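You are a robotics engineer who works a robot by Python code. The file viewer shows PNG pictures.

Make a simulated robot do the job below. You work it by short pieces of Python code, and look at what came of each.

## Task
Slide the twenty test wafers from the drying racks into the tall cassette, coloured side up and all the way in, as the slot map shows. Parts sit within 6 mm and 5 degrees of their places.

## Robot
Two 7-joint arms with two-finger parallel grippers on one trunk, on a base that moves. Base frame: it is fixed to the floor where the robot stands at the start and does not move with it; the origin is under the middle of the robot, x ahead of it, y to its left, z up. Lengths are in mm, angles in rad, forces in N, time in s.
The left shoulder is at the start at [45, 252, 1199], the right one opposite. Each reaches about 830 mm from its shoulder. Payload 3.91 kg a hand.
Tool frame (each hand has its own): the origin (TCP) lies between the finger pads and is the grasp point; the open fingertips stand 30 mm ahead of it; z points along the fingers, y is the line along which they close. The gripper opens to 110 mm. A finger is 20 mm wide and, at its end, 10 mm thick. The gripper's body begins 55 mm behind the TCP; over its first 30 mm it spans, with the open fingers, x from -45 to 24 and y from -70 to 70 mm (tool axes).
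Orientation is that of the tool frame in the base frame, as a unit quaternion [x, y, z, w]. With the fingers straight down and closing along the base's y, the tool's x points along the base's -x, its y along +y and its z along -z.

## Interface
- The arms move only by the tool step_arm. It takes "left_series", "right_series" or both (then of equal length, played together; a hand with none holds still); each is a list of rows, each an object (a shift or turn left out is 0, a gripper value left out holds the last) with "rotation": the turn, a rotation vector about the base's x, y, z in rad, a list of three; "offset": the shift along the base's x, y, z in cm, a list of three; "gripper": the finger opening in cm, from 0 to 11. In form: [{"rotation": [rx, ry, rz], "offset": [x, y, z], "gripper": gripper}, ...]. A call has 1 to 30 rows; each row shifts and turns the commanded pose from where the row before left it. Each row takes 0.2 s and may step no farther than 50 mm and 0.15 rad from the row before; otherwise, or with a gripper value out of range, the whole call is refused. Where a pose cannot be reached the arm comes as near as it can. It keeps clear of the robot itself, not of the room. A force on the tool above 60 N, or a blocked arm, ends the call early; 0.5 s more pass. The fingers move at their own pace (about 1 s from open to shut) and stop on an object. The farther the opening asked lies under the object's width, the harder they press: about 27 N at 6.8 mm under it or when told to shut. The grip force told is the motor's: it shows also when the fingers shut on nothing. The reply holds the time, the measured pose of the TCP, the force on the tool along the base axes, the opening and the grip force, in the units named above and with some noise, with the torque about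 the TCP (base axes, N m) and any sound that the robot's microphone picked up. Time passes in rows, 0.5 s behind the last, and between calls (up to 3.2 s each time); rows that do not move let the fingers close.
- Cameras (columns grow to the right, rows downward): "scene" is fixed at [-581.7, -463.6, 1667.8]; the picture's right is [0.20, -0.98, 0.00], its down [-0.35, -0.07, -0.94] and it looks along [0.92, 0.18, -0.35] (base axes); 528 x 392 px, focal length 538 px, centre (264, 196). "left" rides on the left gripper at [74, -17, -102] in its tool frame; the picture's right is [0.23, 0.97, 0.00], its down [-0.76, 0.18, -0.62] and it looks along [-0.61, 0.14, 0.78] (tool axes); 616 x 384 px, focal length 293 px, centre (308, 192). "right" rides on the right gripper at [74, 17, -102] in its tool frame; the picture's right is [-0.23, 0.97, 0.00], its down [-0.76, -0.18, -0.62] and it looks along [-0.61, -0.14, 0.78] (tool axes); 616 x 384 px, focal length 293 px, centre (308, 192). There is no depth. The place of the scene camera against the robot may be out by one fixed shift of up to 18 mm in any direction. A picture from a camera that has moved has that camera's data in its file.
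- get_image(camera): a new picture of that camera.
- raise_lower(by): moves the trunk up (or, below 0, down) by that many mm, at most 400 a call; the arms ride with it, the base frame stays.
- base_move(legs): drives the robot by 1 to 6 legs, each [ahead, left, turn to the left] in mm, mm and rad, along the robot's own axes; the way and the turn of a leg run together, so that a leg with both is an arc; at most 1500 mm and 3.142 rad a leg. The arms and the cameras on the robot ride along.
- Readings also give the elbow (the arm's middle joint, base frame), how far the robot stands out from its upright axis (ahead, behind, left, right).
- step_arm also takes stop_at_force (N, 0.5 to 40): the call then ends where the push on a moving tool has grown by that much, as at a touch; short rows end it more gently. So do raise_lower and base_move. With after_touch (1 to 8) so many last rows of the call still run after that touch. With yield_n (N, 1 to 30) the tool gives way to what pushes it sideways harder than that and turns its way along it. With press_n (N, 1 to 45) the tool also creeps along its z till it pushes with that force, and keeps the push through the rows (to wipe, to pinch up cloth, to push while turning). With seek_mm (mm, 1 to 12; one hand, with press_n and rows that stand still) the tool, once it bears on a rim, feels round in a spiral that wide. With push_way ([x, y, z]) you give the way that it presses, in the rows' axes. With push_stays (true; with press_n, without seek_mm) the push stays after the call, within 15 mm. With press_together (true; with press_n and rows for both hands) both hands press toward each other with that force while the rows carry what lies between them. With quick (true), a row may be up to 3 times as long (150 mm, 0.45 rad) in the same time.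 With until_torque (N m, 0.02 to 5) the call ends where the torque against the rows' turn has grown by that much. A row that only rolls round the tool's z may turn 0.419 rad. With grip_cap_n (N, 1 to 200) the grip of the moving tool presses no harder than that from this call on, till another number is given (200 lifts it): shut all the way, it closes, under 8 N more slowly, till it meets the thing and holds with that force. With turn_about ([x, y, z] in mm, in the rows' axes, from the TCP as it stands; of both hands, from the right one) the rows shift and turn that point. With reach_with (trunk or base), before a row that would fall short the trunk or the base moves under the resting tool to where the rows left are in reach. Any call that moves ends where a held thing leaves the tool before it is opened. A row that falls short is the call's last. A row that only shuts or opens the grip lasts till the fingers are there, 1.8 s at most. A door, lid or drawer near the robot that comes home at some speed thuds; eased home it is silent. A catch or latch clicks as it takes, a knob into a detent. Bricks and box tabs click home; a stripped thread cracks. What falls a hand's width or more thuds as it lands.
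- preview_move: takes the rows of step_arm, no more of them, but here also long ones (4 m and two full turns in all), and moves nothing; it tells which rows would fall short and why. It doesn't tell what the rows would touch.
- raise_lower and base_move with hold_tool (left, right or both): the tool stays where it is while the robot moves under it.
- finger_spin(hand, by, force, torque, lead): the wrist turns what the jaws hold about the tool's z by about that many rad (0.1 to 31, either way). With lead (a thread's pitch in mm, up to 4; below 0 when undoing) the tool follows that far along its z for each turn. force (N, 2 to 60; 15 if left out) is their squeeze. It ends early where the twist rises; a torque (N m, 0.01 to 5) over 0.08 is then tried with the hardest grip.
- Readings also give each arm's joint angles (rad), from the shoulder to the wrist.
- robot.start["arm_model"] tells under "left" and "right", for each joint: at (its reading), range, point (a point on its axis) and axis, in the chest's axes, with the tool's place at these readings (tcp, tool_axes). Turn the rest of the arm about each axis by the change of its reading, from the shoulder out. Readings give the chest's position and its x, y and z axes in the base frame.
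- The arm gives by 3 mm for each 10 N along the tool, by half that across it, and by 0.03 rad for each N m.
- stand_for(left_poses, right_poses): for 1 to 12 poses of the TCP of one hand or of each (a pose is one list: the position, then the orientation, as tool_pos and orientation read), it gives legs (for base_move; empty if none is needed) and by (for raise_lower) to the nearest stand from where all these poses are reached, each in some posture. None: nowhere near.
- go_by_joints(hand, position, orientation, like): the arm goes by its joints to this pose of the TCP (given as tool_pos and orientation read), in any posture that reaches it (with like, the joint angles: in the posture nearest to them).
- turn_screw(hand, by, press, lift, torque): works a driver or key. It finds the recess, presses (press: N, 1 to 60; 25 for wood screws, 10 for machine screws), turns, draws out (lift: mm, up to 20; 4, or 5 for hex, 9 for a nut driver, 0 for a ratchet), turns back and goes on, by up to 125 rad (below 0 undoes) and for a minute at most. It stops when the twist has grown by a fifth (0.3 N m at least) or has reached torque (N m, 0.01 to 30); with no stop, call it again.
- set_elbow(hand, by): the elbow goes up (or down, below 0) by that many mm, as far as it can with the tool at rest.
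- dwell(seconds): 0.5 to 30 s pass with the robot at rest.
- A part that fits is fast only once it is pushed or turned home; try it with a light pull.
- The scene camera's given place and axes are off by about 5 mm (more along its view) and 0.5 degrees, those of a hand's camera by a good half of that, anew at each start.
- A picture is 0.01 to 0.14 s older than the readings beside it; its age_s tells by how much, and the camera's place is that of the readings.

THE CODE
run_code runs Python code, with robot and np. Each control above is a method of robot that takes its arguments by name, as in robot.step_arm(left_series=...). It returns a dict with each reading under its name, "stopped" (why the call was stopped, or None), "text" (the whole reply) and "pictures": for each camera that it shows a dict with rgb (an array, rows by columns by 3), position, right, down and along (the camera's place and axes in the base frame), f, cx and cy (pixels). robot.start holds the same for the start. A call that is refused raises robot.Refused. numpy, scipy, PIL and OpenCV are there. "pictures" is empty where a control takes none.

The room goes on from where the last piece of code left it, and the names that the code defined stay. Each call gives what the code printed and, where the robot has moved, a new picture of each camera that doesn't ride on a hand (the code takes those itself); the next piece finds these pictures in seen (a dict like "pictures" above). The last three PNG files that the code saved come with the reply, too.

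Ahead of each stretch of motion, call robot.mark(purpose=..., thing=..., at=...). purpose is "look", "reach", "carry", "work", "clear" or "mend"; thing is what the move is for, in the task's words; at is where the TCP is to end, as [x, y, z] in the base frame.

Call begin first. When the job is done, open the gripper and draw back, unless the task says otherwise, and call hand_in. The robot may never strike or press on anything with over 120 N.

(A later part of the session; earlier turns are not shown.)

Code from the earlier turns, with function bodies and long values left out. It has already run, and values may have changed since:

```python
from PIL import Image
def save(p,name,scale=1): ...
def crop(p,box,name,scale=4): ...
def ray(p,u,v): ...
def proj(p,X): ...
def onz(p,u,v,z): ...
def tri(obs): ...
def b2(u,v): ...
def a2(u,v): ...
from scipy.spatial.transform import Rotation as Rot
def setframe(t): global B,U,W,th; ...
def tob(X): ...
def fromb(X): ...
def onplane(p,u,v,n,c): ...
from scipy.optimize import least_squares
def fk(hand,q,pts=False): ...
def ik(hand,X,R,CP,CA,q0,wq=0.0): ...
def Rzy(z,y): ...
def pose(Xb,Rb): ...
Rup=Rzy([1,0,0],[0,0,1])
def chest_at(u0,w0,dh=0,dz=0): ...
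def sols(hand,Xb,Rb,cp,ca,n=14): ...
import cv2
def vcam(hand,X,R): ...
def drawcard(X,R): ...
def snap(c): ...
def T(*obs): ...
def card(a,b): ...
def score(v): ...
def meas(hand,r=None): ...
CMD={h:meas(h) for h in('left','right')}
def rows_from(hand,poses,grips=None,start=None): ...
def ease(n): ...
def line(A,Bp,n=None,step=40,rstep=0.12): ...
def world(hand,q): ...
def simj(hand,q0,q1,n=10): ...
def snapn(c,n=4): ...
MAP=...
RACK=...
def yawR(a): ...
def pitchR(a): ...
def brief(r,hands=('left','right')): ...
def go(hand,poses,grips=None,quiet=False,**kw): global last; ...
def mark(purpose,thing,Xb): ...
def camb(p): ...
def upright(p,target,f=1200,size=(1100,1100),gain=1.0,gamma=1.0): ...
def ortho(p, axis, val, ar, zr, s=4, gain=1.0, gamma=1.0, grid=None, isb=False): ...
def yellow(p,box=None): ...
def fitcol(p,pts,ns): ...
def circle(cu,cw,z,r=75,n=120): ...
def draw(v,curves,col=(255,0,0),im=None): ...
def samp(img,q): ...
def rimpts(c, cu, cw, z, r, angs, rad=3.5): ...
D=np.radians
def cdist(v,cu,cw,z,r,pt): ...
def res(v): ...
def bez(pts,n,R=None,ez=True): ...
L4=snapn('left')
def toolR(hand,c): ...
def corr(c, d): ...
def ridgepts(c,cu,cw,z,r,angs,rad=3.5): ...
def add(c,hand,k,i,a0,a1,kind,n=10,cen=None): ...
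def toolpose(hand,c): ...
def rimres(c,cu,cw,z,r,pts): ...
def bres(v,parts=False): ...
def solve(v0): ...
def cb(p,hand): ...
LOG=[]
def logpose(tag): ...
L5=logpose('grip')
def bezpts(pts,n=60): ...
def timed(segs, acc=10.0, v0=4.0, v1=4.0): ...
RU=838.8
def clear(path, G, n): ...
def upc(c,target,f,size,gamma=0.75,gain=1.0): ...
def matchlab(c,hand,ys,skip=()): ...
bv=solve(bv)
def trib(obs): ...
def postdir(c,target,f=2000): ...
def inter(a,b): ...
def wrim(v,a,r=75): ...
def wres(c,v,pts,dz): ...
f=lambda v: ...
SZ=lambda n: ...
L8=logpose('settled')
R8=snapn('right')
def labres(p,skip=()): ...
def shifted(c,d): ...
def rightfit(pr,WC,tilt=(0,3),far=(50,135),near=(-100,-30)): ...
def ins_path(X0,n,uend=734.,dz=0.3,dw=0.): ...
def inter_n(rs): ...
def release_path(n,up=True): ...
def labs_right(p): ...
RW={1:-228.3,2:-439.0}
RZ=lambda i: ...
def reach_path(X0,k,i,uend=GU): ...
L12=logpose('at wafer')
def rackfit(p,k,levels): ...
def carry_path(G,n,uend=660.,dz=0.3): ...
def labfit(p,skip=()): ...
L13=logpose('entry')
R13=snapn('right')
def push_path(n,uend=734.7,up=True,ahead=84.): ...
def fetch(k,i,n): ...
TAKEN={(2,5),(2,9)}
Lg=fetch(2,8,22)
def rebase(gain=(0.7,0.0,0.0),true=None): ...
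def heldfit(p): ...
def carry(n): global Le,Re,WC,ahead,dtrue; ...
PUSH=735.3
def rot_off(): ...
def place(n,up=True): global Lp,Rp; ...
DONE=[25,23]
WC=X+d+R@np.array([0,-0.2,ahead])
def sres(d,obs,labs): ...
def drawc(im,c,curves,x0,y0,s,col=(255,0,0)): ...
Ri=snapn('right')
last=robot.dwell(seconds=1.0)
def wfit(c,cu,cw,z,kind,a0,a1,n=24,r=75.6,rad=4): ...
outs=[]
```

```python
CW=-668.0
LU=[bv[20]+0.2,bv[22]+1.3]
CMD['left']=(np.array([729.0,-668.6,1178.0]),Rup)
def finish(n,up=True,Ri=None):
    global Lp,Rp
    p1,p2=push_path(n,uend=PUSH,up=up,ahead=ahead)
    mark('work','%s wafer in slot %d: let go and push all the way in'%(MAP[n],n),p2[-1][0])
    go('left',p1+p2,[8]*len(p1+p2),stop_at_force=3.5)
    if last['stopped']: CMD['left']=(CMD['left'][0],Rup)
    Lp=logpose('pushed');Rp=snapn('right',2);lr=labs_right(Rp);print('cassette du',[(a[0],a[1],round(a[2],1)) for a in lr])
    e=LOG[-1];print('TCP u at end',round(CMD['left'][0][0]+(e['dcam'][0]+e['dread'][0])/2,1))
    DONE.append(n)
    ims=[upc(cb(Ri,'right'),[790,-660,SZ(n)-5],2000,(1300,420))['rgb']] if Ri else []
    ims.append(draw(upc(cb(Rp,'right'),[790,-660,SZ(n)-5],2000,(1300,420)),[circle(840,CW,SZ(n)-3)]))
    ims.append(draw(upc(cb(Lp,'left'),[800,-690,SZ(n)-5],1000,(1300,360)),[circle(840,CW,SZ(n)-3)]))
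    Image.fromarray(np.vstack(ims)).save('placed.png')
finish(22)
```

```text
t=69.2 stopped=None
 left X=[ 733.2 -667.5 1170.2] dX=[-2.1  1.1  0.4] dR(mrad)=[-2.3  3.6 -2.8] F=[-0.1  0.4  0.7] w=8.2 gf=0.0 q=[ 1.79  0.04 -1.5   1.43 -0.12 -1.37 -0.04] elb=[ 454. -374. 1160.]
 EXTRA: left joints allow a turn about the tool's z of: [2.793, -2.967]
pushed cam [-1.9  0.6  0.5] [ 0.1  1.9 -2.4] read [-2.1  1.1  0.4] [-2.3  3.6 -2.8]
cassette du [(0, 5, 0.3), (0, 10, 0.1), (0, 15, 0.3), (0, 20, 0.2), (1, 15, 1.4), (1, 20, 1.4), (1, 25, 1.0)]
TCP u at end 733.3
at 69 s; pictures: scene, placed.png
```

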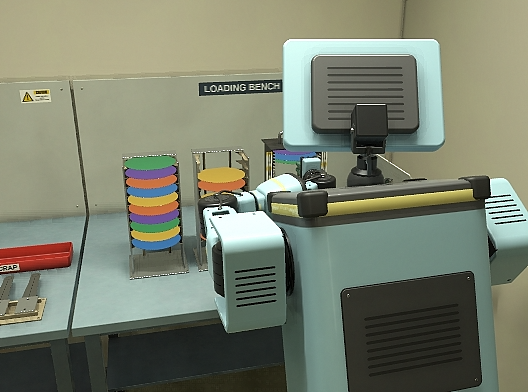

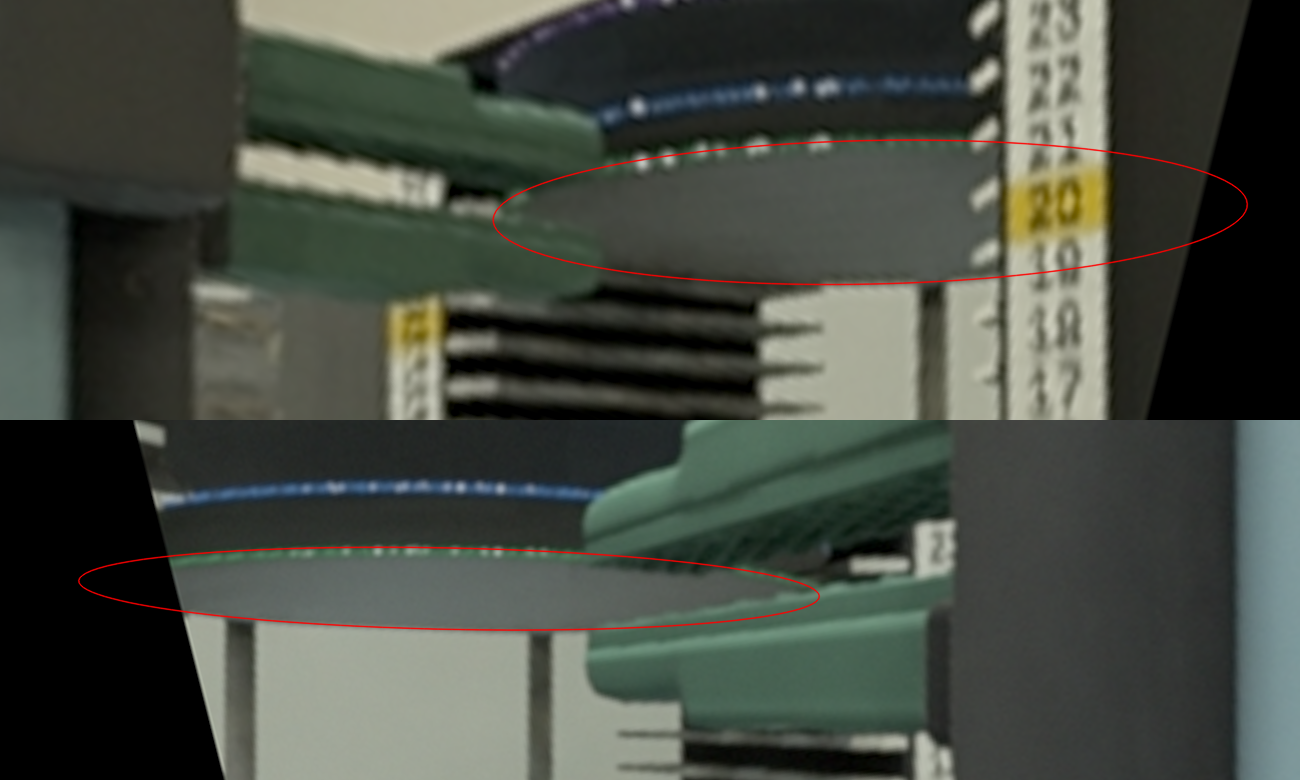

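```python
PUSH=737.0
def rebase(gain=(0.7,0.5,0.3),rgain=0.0,true=None):
    e=LOG[-1];off=(e['dcam']+e['dread'])/2
    if true is not None: off=(off+true)/2
    ro=(2*e['rcam']+e['rread'])/3*rgain/1000
    CMD['left']=(CMD['left'][0]+off*np.array(gain),Rot.from_rotvec(ro).as_matrix()@CMD['left'][1]);return off
def rackfit(p,k,i):
    c=cb(p,'left');obs=[]
    have=[j for j in range(10) if (k,j) not in TAKEN and j!=i]
    low=[j for j in have if i-5<=j<=i-2];upp=[j for j in have if i+2<=j<=i+4]
    for j in low:
        pts=rimpts(c,RU,RW[k],RZ(j),75.5,D(np.linspace(140,262,20)),5)
        if len(pts): obs.append((j,pts))
    for j in upp:
        pts=ridgepts(c,RU,RW[k],RZ(j),75.5,D(np.linspace(140,230,14)),5)
        if len(pts): obs.append((j,pts))
    if not obs: return np.zeros(3),0,0
    f=lambda d:np.r_[np.concatenate([rimres(shifted(c,d),RU,RW[k],RZ(j),75.6,pts) for j,pts in obs])/.5,d/1.2]
    s=least_squares(f,np.zeros(3),loss='soft_l1');return s.x,len(s.fun)-3,np.median(abs(s.fun))*.5
def fetch(k,i,n,dz=0.):
    global inhand,ahead,Lg
    col=RACK[k][i];assert col==MAP[n] and (k,i) not in TAKEN,(col,MAP[n])
    path=reach_path(CMD['left'][0],k,i)
    poses=[(X,Rup) for X in path];poses+=[poses[-1]];gr=[None]*2+[16]*(len(path)-2)+[0]
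    t=robot.preview_move(left_series=rows_from('left',poses))['text'];assert t.startswith('every row'),t
    mark('reach','%s wafer for slot %d'%(col,n),path[-1])
    go('left',poses,gr)
    assert not last['stopped']
    Lg=logpose('grip');e=LOG[-1]
    d,m,er=rackfit(Lg,k,i);X,R=toolpose('left',camb(Lg))
    tr=X+d-CMD['left'][0];est=(2*tr+e['dread'])/3 if m else (tr+e['dread'])/2
    inhand=R.T@(np.array([RU,RW[k],RZ(i)])-CMD['left'][0]-est);ahead=inhand[2]
    print('true-cmd',tr,m,round(er,2),'in hand (left, up, ahead)',inhand)
    CMD['left']=(CMD['left'][0]+est*[0.6,0.4,0.3],CMD['left'][1])
    TAKEN.add((k,i));save(Lg,'grip.png',1.5)
def carry(n):
    global WC,Le,Re,dtrue
    G=CMD['left'][0];path=carry_path(G,n)
    path=[X+[0,-inhand[0]*np.clip((abs(X[1]-G[1]))/200,0,1),0] for X in path]
    poses=[(X,Rup) for X in path]
    t=robot.preview_move(left_series=rows_from('left',poses))['text'];assert t.startswith('every row'),t
    g=clear(path,G,n);assert g[4:].min()>4,g
    mark('carry','%s wafer to slot %d'%(MAP[n],n),[731,CW,SZ(n)])
    go('left',poses);assert not last['stopped']
    Le=logpose('entry');Re=snapn('right',2)
    d,m,e=labfit(Le,[(1,j) for j in(5,10,15,20,25) if n-2<=j<=n+4]);X,R=toolpose('left',camb(Le));dtrue=X+d-CMD['left'][0]
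    WC=X+d+R@np.array([inhand[0],-0.1,ahead]);print('true-cmd',dtrue,m,round(e,2),'wafer-slot w,z',(WC[1:]-[CW,SZ(n)]).round(2))
    v=upc(cb(Re,'right'),[760,-660,SZ(n)-5],2000,(1300,480));a=v['rgb'].copy()
    for q in proj(v,circle(*WC,75,60)): cv2.circle(a,(int(q[0]),int(q[1])),1,(255,0,0),-1)
    b=draw(upc(shifted(cb(Le,'left'),d),[780,-700,SZ(n)-5],1500,(1300,400)),[circle(*WC)])
    Image.fromarray(np.vstack([a,b])).save('entry.png')
def insert(n,dw=0.,dz=0.):
    global Ri
    err=WC[1:]-[CW+0.2+dw,SZ(n)+dz];assert abs(err).max()<3,err
    X0=CMD['left'][0]+[dtrue[0]*0.5,0,0];CMD['left']=(X0,CMD['left'][1])
    w=X0[1]-0.8*err[0];zs=X0[2]-0.6*err[1];uend=min(731.,817-ahead)
    us=np.linspace(X0[0],uend,16)[1:]
    path=[np.array([u,w,zs-1.8*np.clip((u-(uend-20))/20,0,1)]) for u in us]
    go('left',[(X,Rup) for X in path],stop_at_force=3.5)
    Ri=snap('right');logpose('in');print('moment',tob(last['left_moment']),'cassette du',[round(a[2],1) for a in labs_right(Ri)])
    assert not last['stopped']
    rebase((0.6,0.3,0.5))
rebase((0.9,0.7,0.5),0.7)
fetch(2,7,21);carry(21)
```

```text
t=72.5 stopped=None
 left X=[ 752.4 -438.4 1138.7] dX=[-1.3  0.9  1.1] dR(mrad)=[-0.3  3.1 -2.3] F=[-0.1 -0.5 -0.5] w=0.0 gf=25.7 q=[ 1.75  0.65 -1.53  1.77 -0.16 -1.11  0.04] elb=[ 397. -177. 1151.]
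 EXTRA: left joints allow a turn about the tool's z of: [3.84, -4.363]
grip cam [-0.1  1.3  2.9] [ 0.1  0.8 -1.5] read [-1.3  0.9  1.1] [-0.3  3.1 -2.3]
true-cmd [0.1  0.7  1.16] 37 0.2 in hand (left, up, ahead) [-0.33 -1.47 85.47]
t=76.6 stopped=None
 left X=[ 661.1 -666.9 1171.5] dX=[1.1 0.8 0.6] dR(mrad)=[1.2 0.8 1.6] F=[ 0.4 -0.1  0.4] w=0.0 gf=26.3 q=[ 1.77  0.07 -1.51  1.7  -0.14 -1.61 -0.07] elb=[ 453. -361. 1154.]
 EXTRA: left joints allow a turn about the tool's z of: [2.793, -2.967]
entry cam [ 1.6  1.9 -0.5] [-0.6  1.5  3.7] read [1.1 0.8 0.6] [1.2 0.8 1.6]
true-cmd [1.83 1.04 0.24] 3 0.1 wafer-slot w,z [1.35 0.3 ]
at 77 s; pictures: scene, grip.png, entry.png
```

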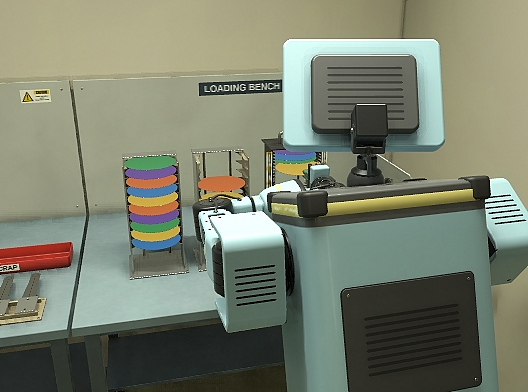

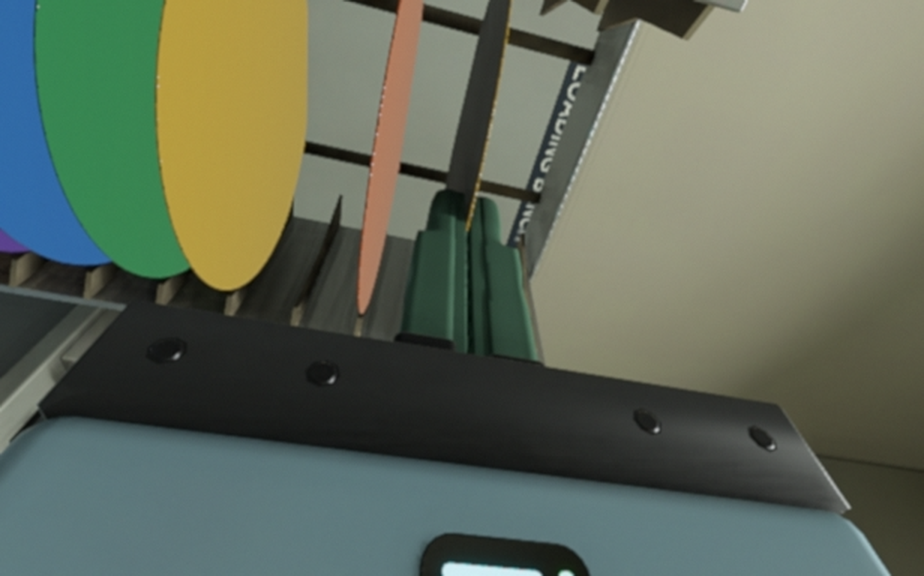

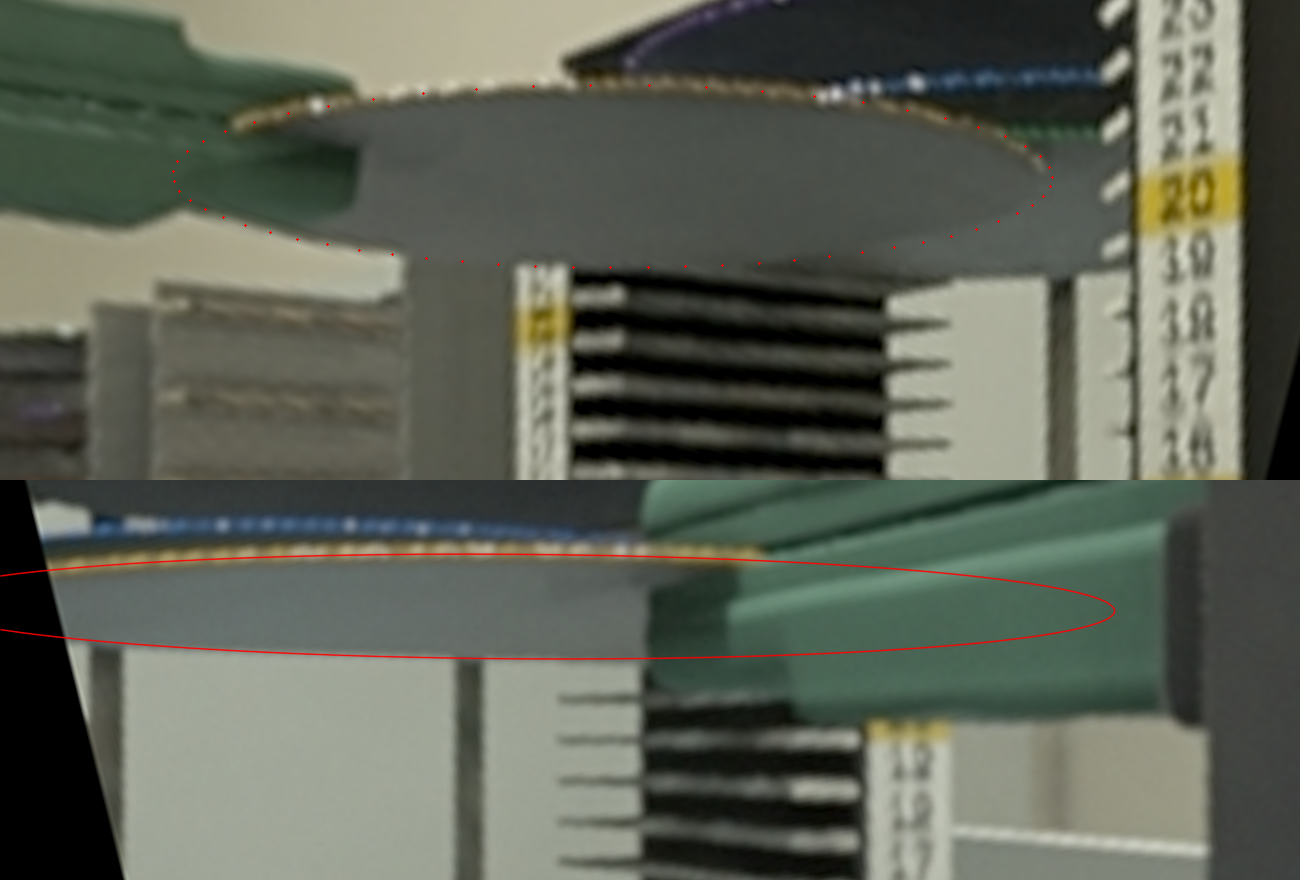

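```python
insert(21,dw=0.7)
finish(21,Ri=Ri)
```

```text
t=80.0 stopped=None
 left X=[ 730.4 -666.4 1168.5] dX=[-0.6  1.6 -0.4] dR(mrad)=[ 0.   0.  -3.5] F=[-1.5 -2.2 -0.1] w=0.0 gf=26.0 q=[ 1.78  0.04 -1.5   1.44 -0.13 -1.38 -0.05] elb=[ 452. -371. 1156.]
 EXTRA: left joints allow a turn about the tool's z of: [2.793, -2.967]
in cam [ 0.9  0.6 -0.4] [ 1.5  0.5 -1.1] read [-0.6  1.6 -0.4] [ 0.   0.  -3.5]
moment [ 0.02  0.01 -0.1 ] cassette du [0.0, -0.1, 0.1, 0.1, 1.1, 1.0, 0.8]
t=83.7 stopped=None
 left X=[ 734.  -667.5 1160.9] dX=[-3.   0.2  0.6] dR(mrad)=[ 2.4  1.5 -3.5] F=[-2.6  0.   0. ] w=7.9 gf=0.4 q=[ 1.76  0.03 -1.49  1.42 -0.15 -1.36 -0.05] elb=[ 450. -370. 1151.]
 EXTRA: left joints allow a turn about the tool's z of: [2.793, -2.967]
pushed cam [-1.9 -0.3  0.5] [ 0.5  0.1 -1.9] read [-3.   0.2  0.6] [ 2.4  1.5 -3.5]
cassette du [(0, 5, 0.6), (0, 10, 0.5), (0, 15, 0.6), (0, 25, 2.7), (1, 15, 0.8), (1, 20, 0.8), (1, 25, 0.5)]
TCP u at end 734.5
at 84 s; pictures: scene, placed.png
```

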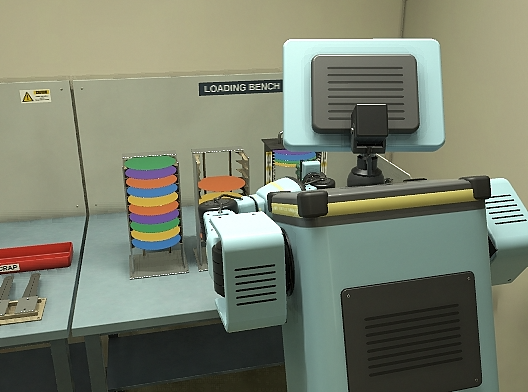

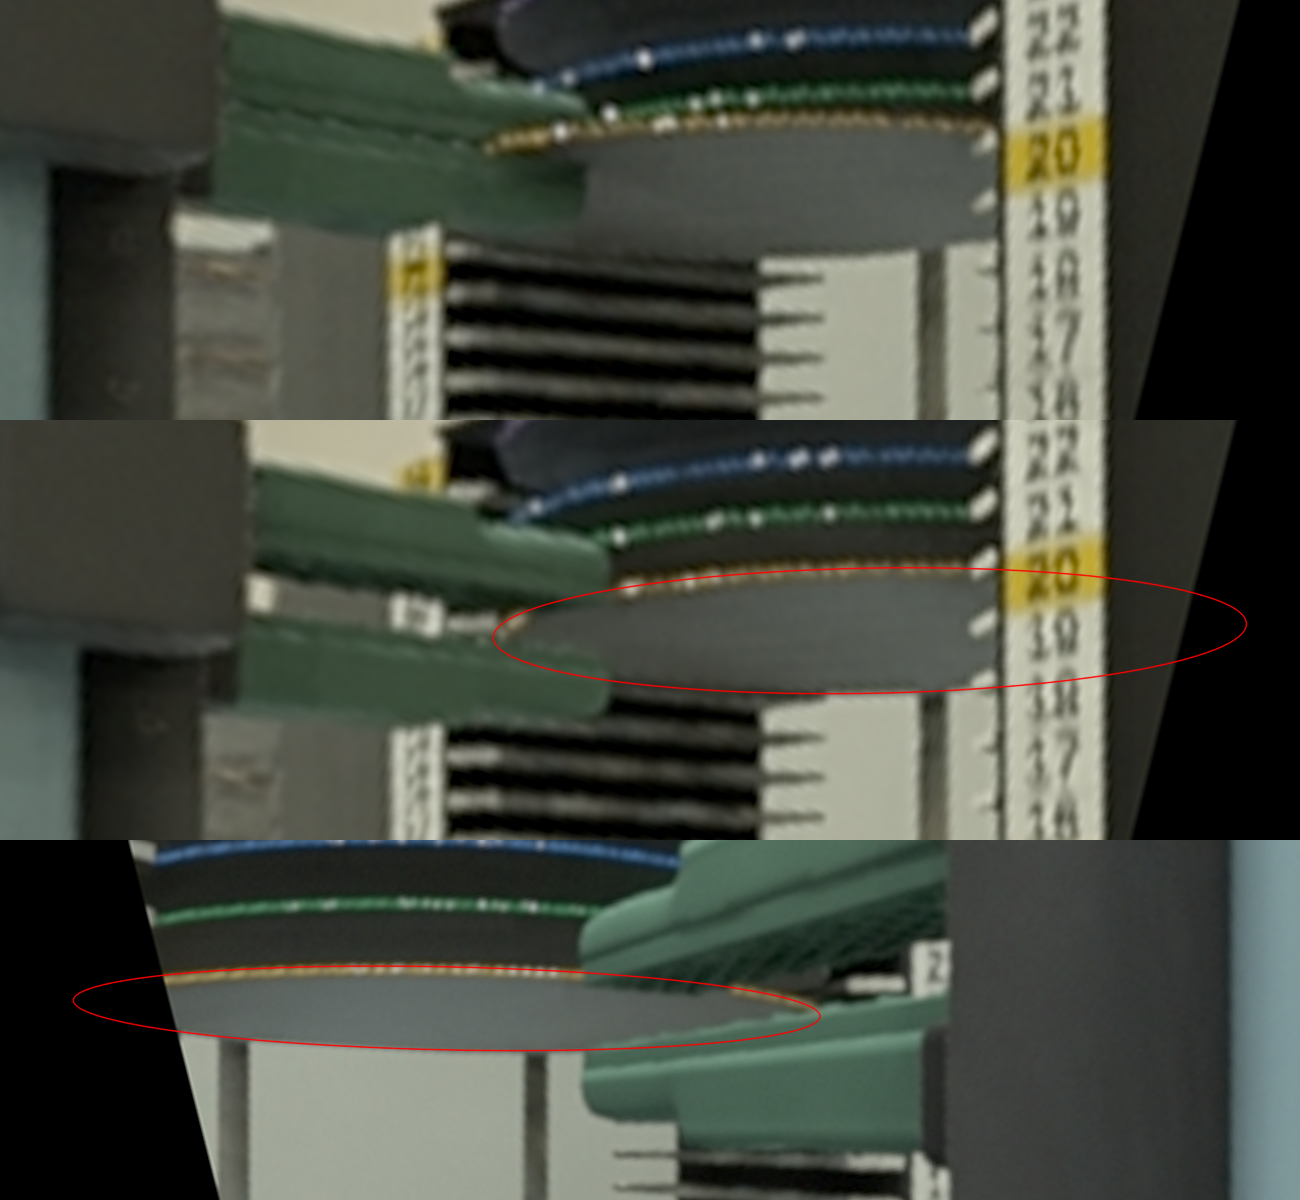

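```python
CW=-668.5;PUSH=736.6
LU=[bv[20]+0.55,bv[22]+0.8]
def cycle(k,i,n,up=True):
    print('=== slot',n,MAP[n],'from rack',k,'level',i)
    rebase((0.9,0.6,0.5),0.7)
    fetch(k,i,n);carry(n);insert(n,dw=0.1);finish(n,up=up,Ri=Ri)
cycle(2,6,20)
```

```text
=== slot 20 orange from rack 2 level 6
t=86.9 stopped=None
 left X=[ 756.6 -438.5 1109. ] dX=[ 2.9  0.8 -0.6] dR(mrad)=[-2.   0.4  2.3] F=[-0.4 -0.7 -0.9] w=0.0 gf=26.1 q=[ 1.69  0.63 -1.54  1.73 -0.23 -1.09  0.08] elb=[ 397. -181. 1137.]
 EXTRA: left joints allow a turn about the tool's z of: [3.84, -4.538]
grip cam [4.1 0.8 1. ] [-0.5 -2.   4.2] read [ 2.9  0.8 -0.6] [-2.   0.4  2.3]
true-cmd [ 3.78  0.77 -0.25] 53 0.26 in hand (left, up, ahead) [-0.82 -0.2  81.6 ]
t=91.1 stopped=None
 left X=[ 660.2 -666.4 1159.6] dX=[ 0.2  1.3 -1.8] dR(mrad)=[-2.   0.4  2.3] F=[-0.1 -0.7 -0.5] w=0.0 gf=25.9 q=[ 1.71  0.07 -1.48  1.7  -0.2  -1.6  -0.1 ] elb=[ 450. -360. 1134.]
 EXTRA: left joints allow a turn about the tool's z of: [2.967, -2.967]
entry cam [ 0.5  1.7 -1.4] [0.4 1.1 4.6] read [ 0.2  1.3 -1.8] [-2.   0.4  2.3]
true-cmd [ 0.8   0.71 -1.23] 3 0.1 wafer-slot w,z [ 1.08 -1.11]
t=94.5 stopped=None
 left X=[ 731.1 -667.1 1160.1] dX=[ 0.1  1.2 -0.1] dR(mrad)=[-2.   0.4  2.3] F=[ 0.  -0.2  0.2] w=0.0 gf=25.9 q=[ 1.73  0.03 -1.46  1.43 -0.18 -1.37 -0.07] elb=[ 450. -377. 1140.]
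 EXTRA: left joints allow a turn about the tool's z of: [2.967, -2.967]
in cam [ 1.8 -0.4  0.9] [ 0.3 -0.2  3.4] read [ 0.1  1.2 -0.1] [-2.   0.4  2.3]
moment [ 0.02 -0.01 -0.02] cassette du [0.4, 0.4, 0.6, 1.6, 0.7, 0.4, 0.3]
t=98.7 stopped=stopped in row 13 (left hand): the force on the tool changed by as much as was asked; the commanded pose now lies on the row's line, as far along as the tool got
 left X=[ 734.4 -667.5 1150.8] dX=[0. 0. 0.] dR(mrad)=[0. 0. 0.] F=[-0.4 -0.5 -0.7] w=8.0 gf=0.2 q=[ 1.72  0.03 -1.48  1.42 -0.19 -1.36 -0.06] elb=[ 451. -374. 1140.]
 EXTRA: left joints allow a turn about the tool's z of: [2.967, -2.967] | stopped in row 13 (left hand): the force on the tool changed by as much as was asked; the commanded pose now lies on the row's line, as far along as the tool got
pushed cam [0.2 0.6 0.3] [ 1.9 -0.9  3.2] read [0. 0. 0.] [-2.   0.4  2.3]
cassette du [(0, 5, 0.4), (0, 10, 0.1), (0, 15, 0.4), (0, 25, 1.3), (1, 15, 0.5), (1, 20, 0.4), (1, 25, 0.1)]
TCP u at end 734.6
at 99 s; pictures: scene, grip.png, entry.png, placed.png
```

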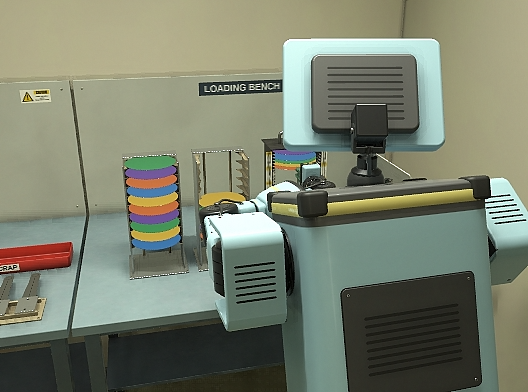

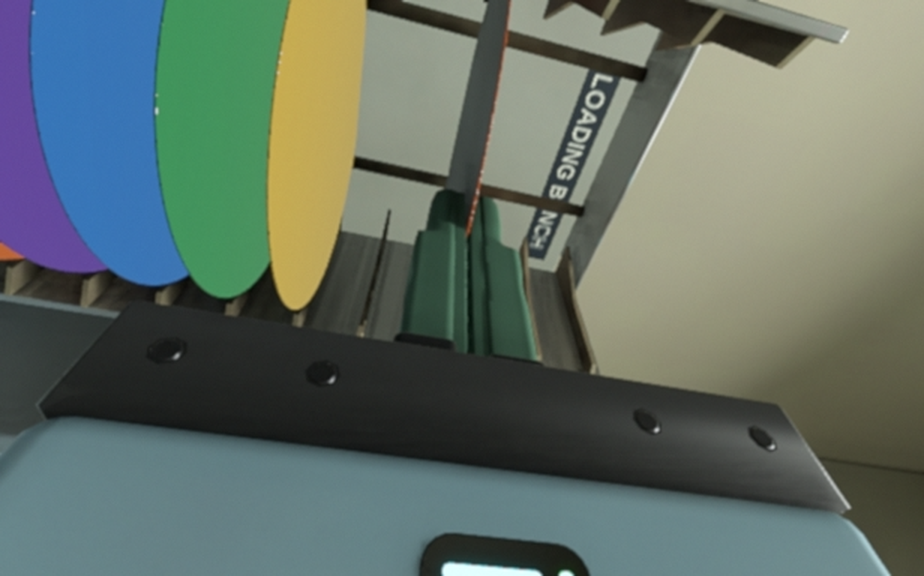

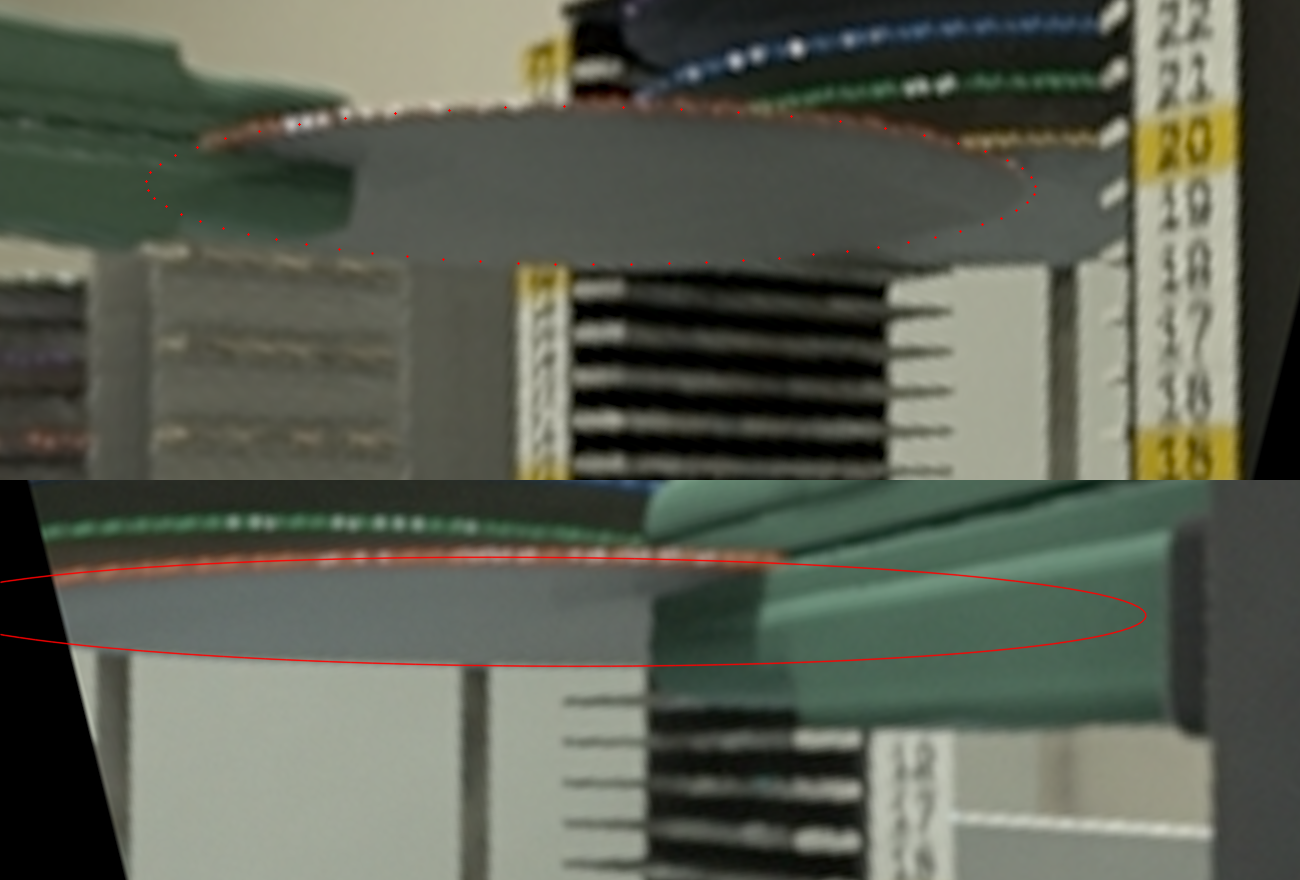

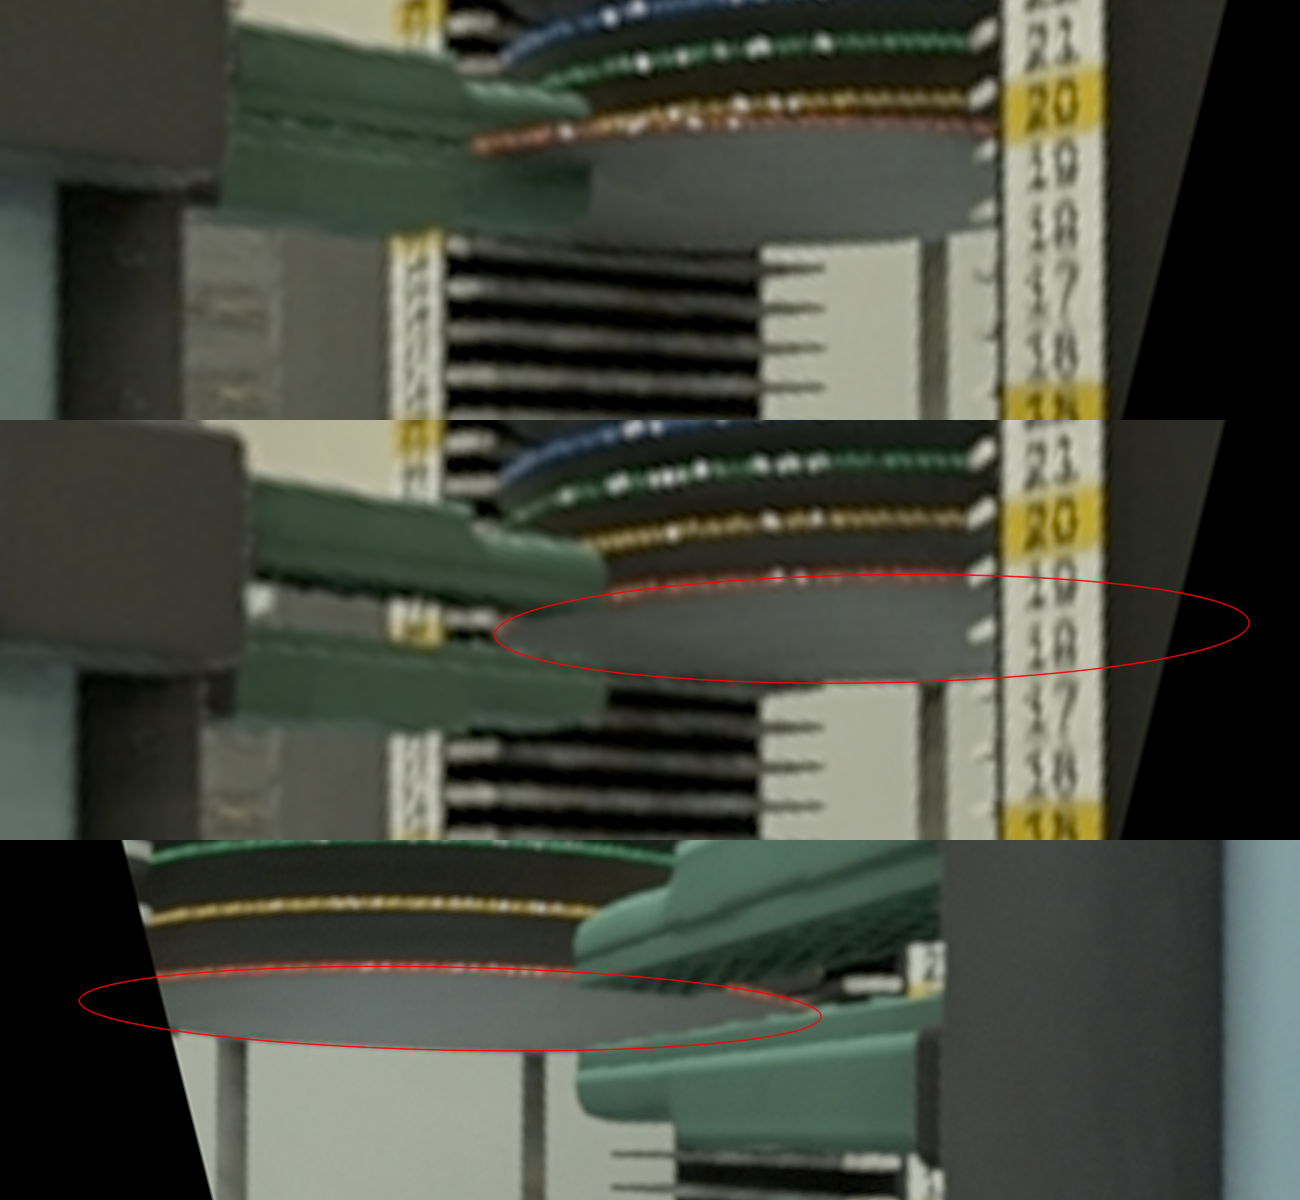

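```python
def finish(n,up=True,Ri=None,guard=3.0):
    global Lp,Rp
    p1,p2=push_path(n,uend=PUSH,up=up,ahead=ahead)
    mark('work','%s wafer in slot %d: let go and push all the way in'%(MAP[n],n),p2[-1][0])
    go('left',p1+p2,[8]*len(p1+p2),stop_at_force=guard)
    if last['stopped']: CMD['left']=(CMD['left'][0],Rup)
    Lp=logpose('pushed');Rp=snapn('right',2);lr=labs_right(Rp);print('cassette du',[(a[0],a[1],round(a[2],1)) for a in lr])
    e=LOG[-1];ue=CMD['left'][0][0]+(e['dcam'][0]+e['dread'][0])/2;print('TCP u at end',round(ue,1))
    DONE.append(n)
    ims=[upc(cb(Ri,'right'),[790,-660,SZ(n)-5],2000,(1300,360))['rgb']] if Ri else []
    ims.append(draw(upc(cb(Rp,'right'),[790,-660,SZ(n)-5],2000,(1300,360)),[circle(840,CW,SZ(n)-3)]))
    ims.append(draw(upc(cb(Lp,'left'),[800,-690,SZ(n)-5],1000,(1300,360)),[circle(840,CW,SZ(n)-3)]))
    Image.fromarray(np.vstack(ims)).save('placed.png')
    assert ue>732.3,ue
rebase((0.5,0.6,0.5),0.4)
fetch(1,7,18);carry(18)
```

```text
t=103.0 stopped=None
 left X=[ 752.5 -227.1 1135.5] dX=[-1.2  1.5 -2.1] dR(mrad)=[-0.4 -2.   0.8] F=[0.5 0.6 0.9] w=0.0 gf=26.2 q=[ 1.64  1.08 -1.4   1.72 -0.21 -0.62  0.09] elb=[ 294.  -76. 1156.]
 EXTRA: left joints allow a turn about the tool's z of: [3.84, -5.411]
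grip cam [-1.   0.6 -0.8] [ 2.  -1.6  3.4] read [-1.2  1.5 -2.1] [-0.4 -2.   0.8]
true-cmd [-0.69  2.06 -1.03] 75 0.28 in hand (left, up, ahead) [-1.86  0.85 85.94]
t=108.1 stopped=None
 left X=[ 660.2 -667.4 1140.9] dX=[ 0.2 -0.7 -1.5] dR(mrad)=[-1.2 -0.8  1.6] F=[ 0.2 -0.5 -0.4] w=0.0 gf=25.9 q=[ 1.66  0.07 -1.48  1.69 -0.25 -1.59 -0.1 ] elb=[ 446. -358. 1118.]
 EXTRA: left joints allow a turn about the tool's z of: [2.967, -2.967]
entry cam [-0.3 -1.2 -0.3] [0.6 0.9 0.8] read [ 0.2 -0.7 -1.5] [-1.2 -0.8  1.6]
true-cmd [ 0.05 -1.3  -1.2 ] 4 0.13 wafer-slot w,z [-1.23 -1.07]
at 108 s; pictures: scene, grip.png, entry.png
```

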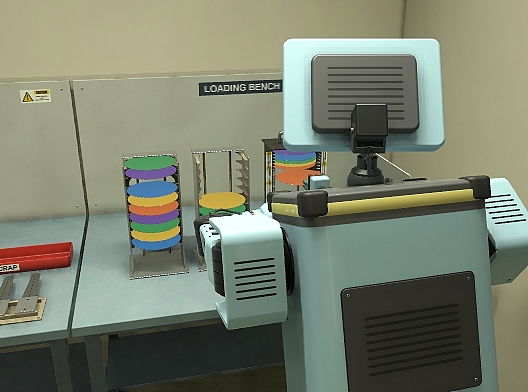

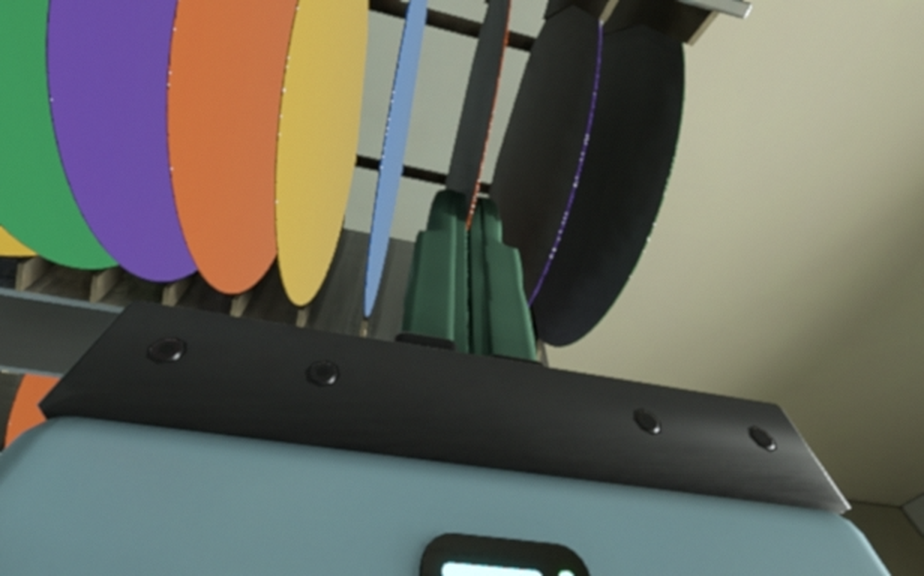

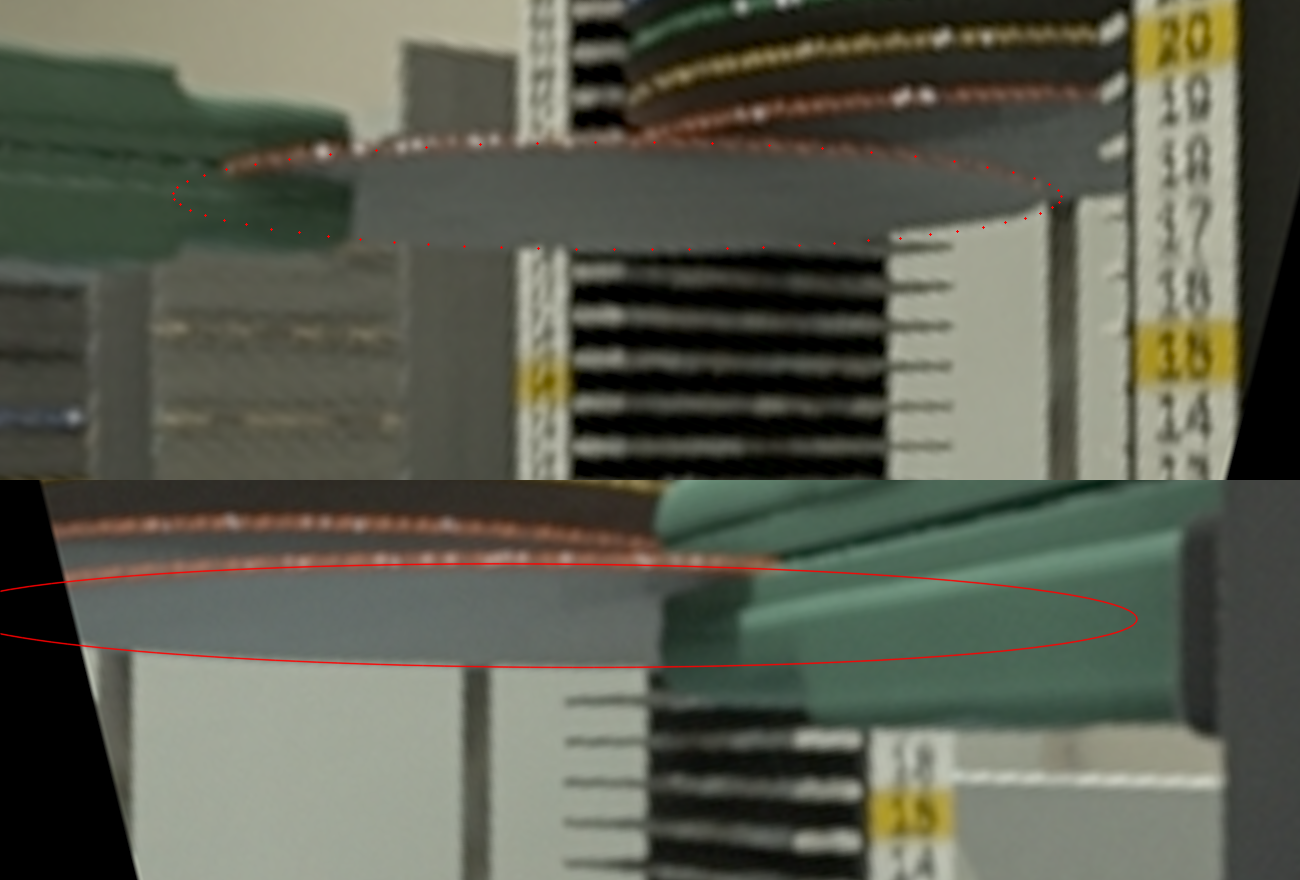

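```python
insert(18,dw=0.0);finish(18,Ri=Ri)
```

```text
t=111.6 stopped=None
 left X=[ 730.8 -665.3 1140.5] dX=[-0.2  0.2 -0.7] dR(mrad)=[-2.7  1.6  1.6] F=[-0.3 -0.3 -0.9] w=0.0 gf=25.6 q=[ 1.68  0.03 -1.46  1.43 -0.23 -1.36 -0.07] elb=[ 449. -374. 1126.]
 EXTRA: left joints allow a turn about the tool's z of: [3.142, -2.967]
in cam [ 1.2 -0.6 -0.6] [ 0.2 -0.3  2.4] read [-0.2  0.2 -0.7] [-2.7  1.6  1.6]
moment [-0.    0.04  0.03] cassette du [0.4, 0.1, 0.4, 1.4, 0.4, 0.2, 0.1]
t=115.5 stopped=stopped in row 13 (left hand): the force on the tool changed by as much as was asked; the commanded pose now lies on the row's line, as far along as the tool got
 left X=[ 734.5 -665.1 1132.2] dX=[0. 0. 0.] dR(mrad)=[0. 0. 0.] F=[-0.5 -0.2  0.1] w=7.8 gf=0.1 q=[ 1.67  0.03 -1.47  1.4  -0.24 -1.34 -0.05] elb=[ 446. -376. 1125.]
 EXTRA: left joints allow a turn about the tool's z of: [3.142, -2.967] | stopped in row 13 (left hand): the force on the tool changed by as much as was asked; the commanded pose now lies on the row's line, as far along as the tool got
pushed cam [-0.  -0.1  0.5] [1.  0.3 0.5] read [0. 0. 0.] [-1.2 -0.8  1.6]
cassette du [(0, 5, 0.5), (0, 10, 0.3), (0, 15, 0.4), (0, 25, 1.5), (1, 15, 0.5), (1, 20, 0.4), (1, 25, 0.2)]
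TCP u at end 734.5
at 115 s; pictures: scene, placed.png
```

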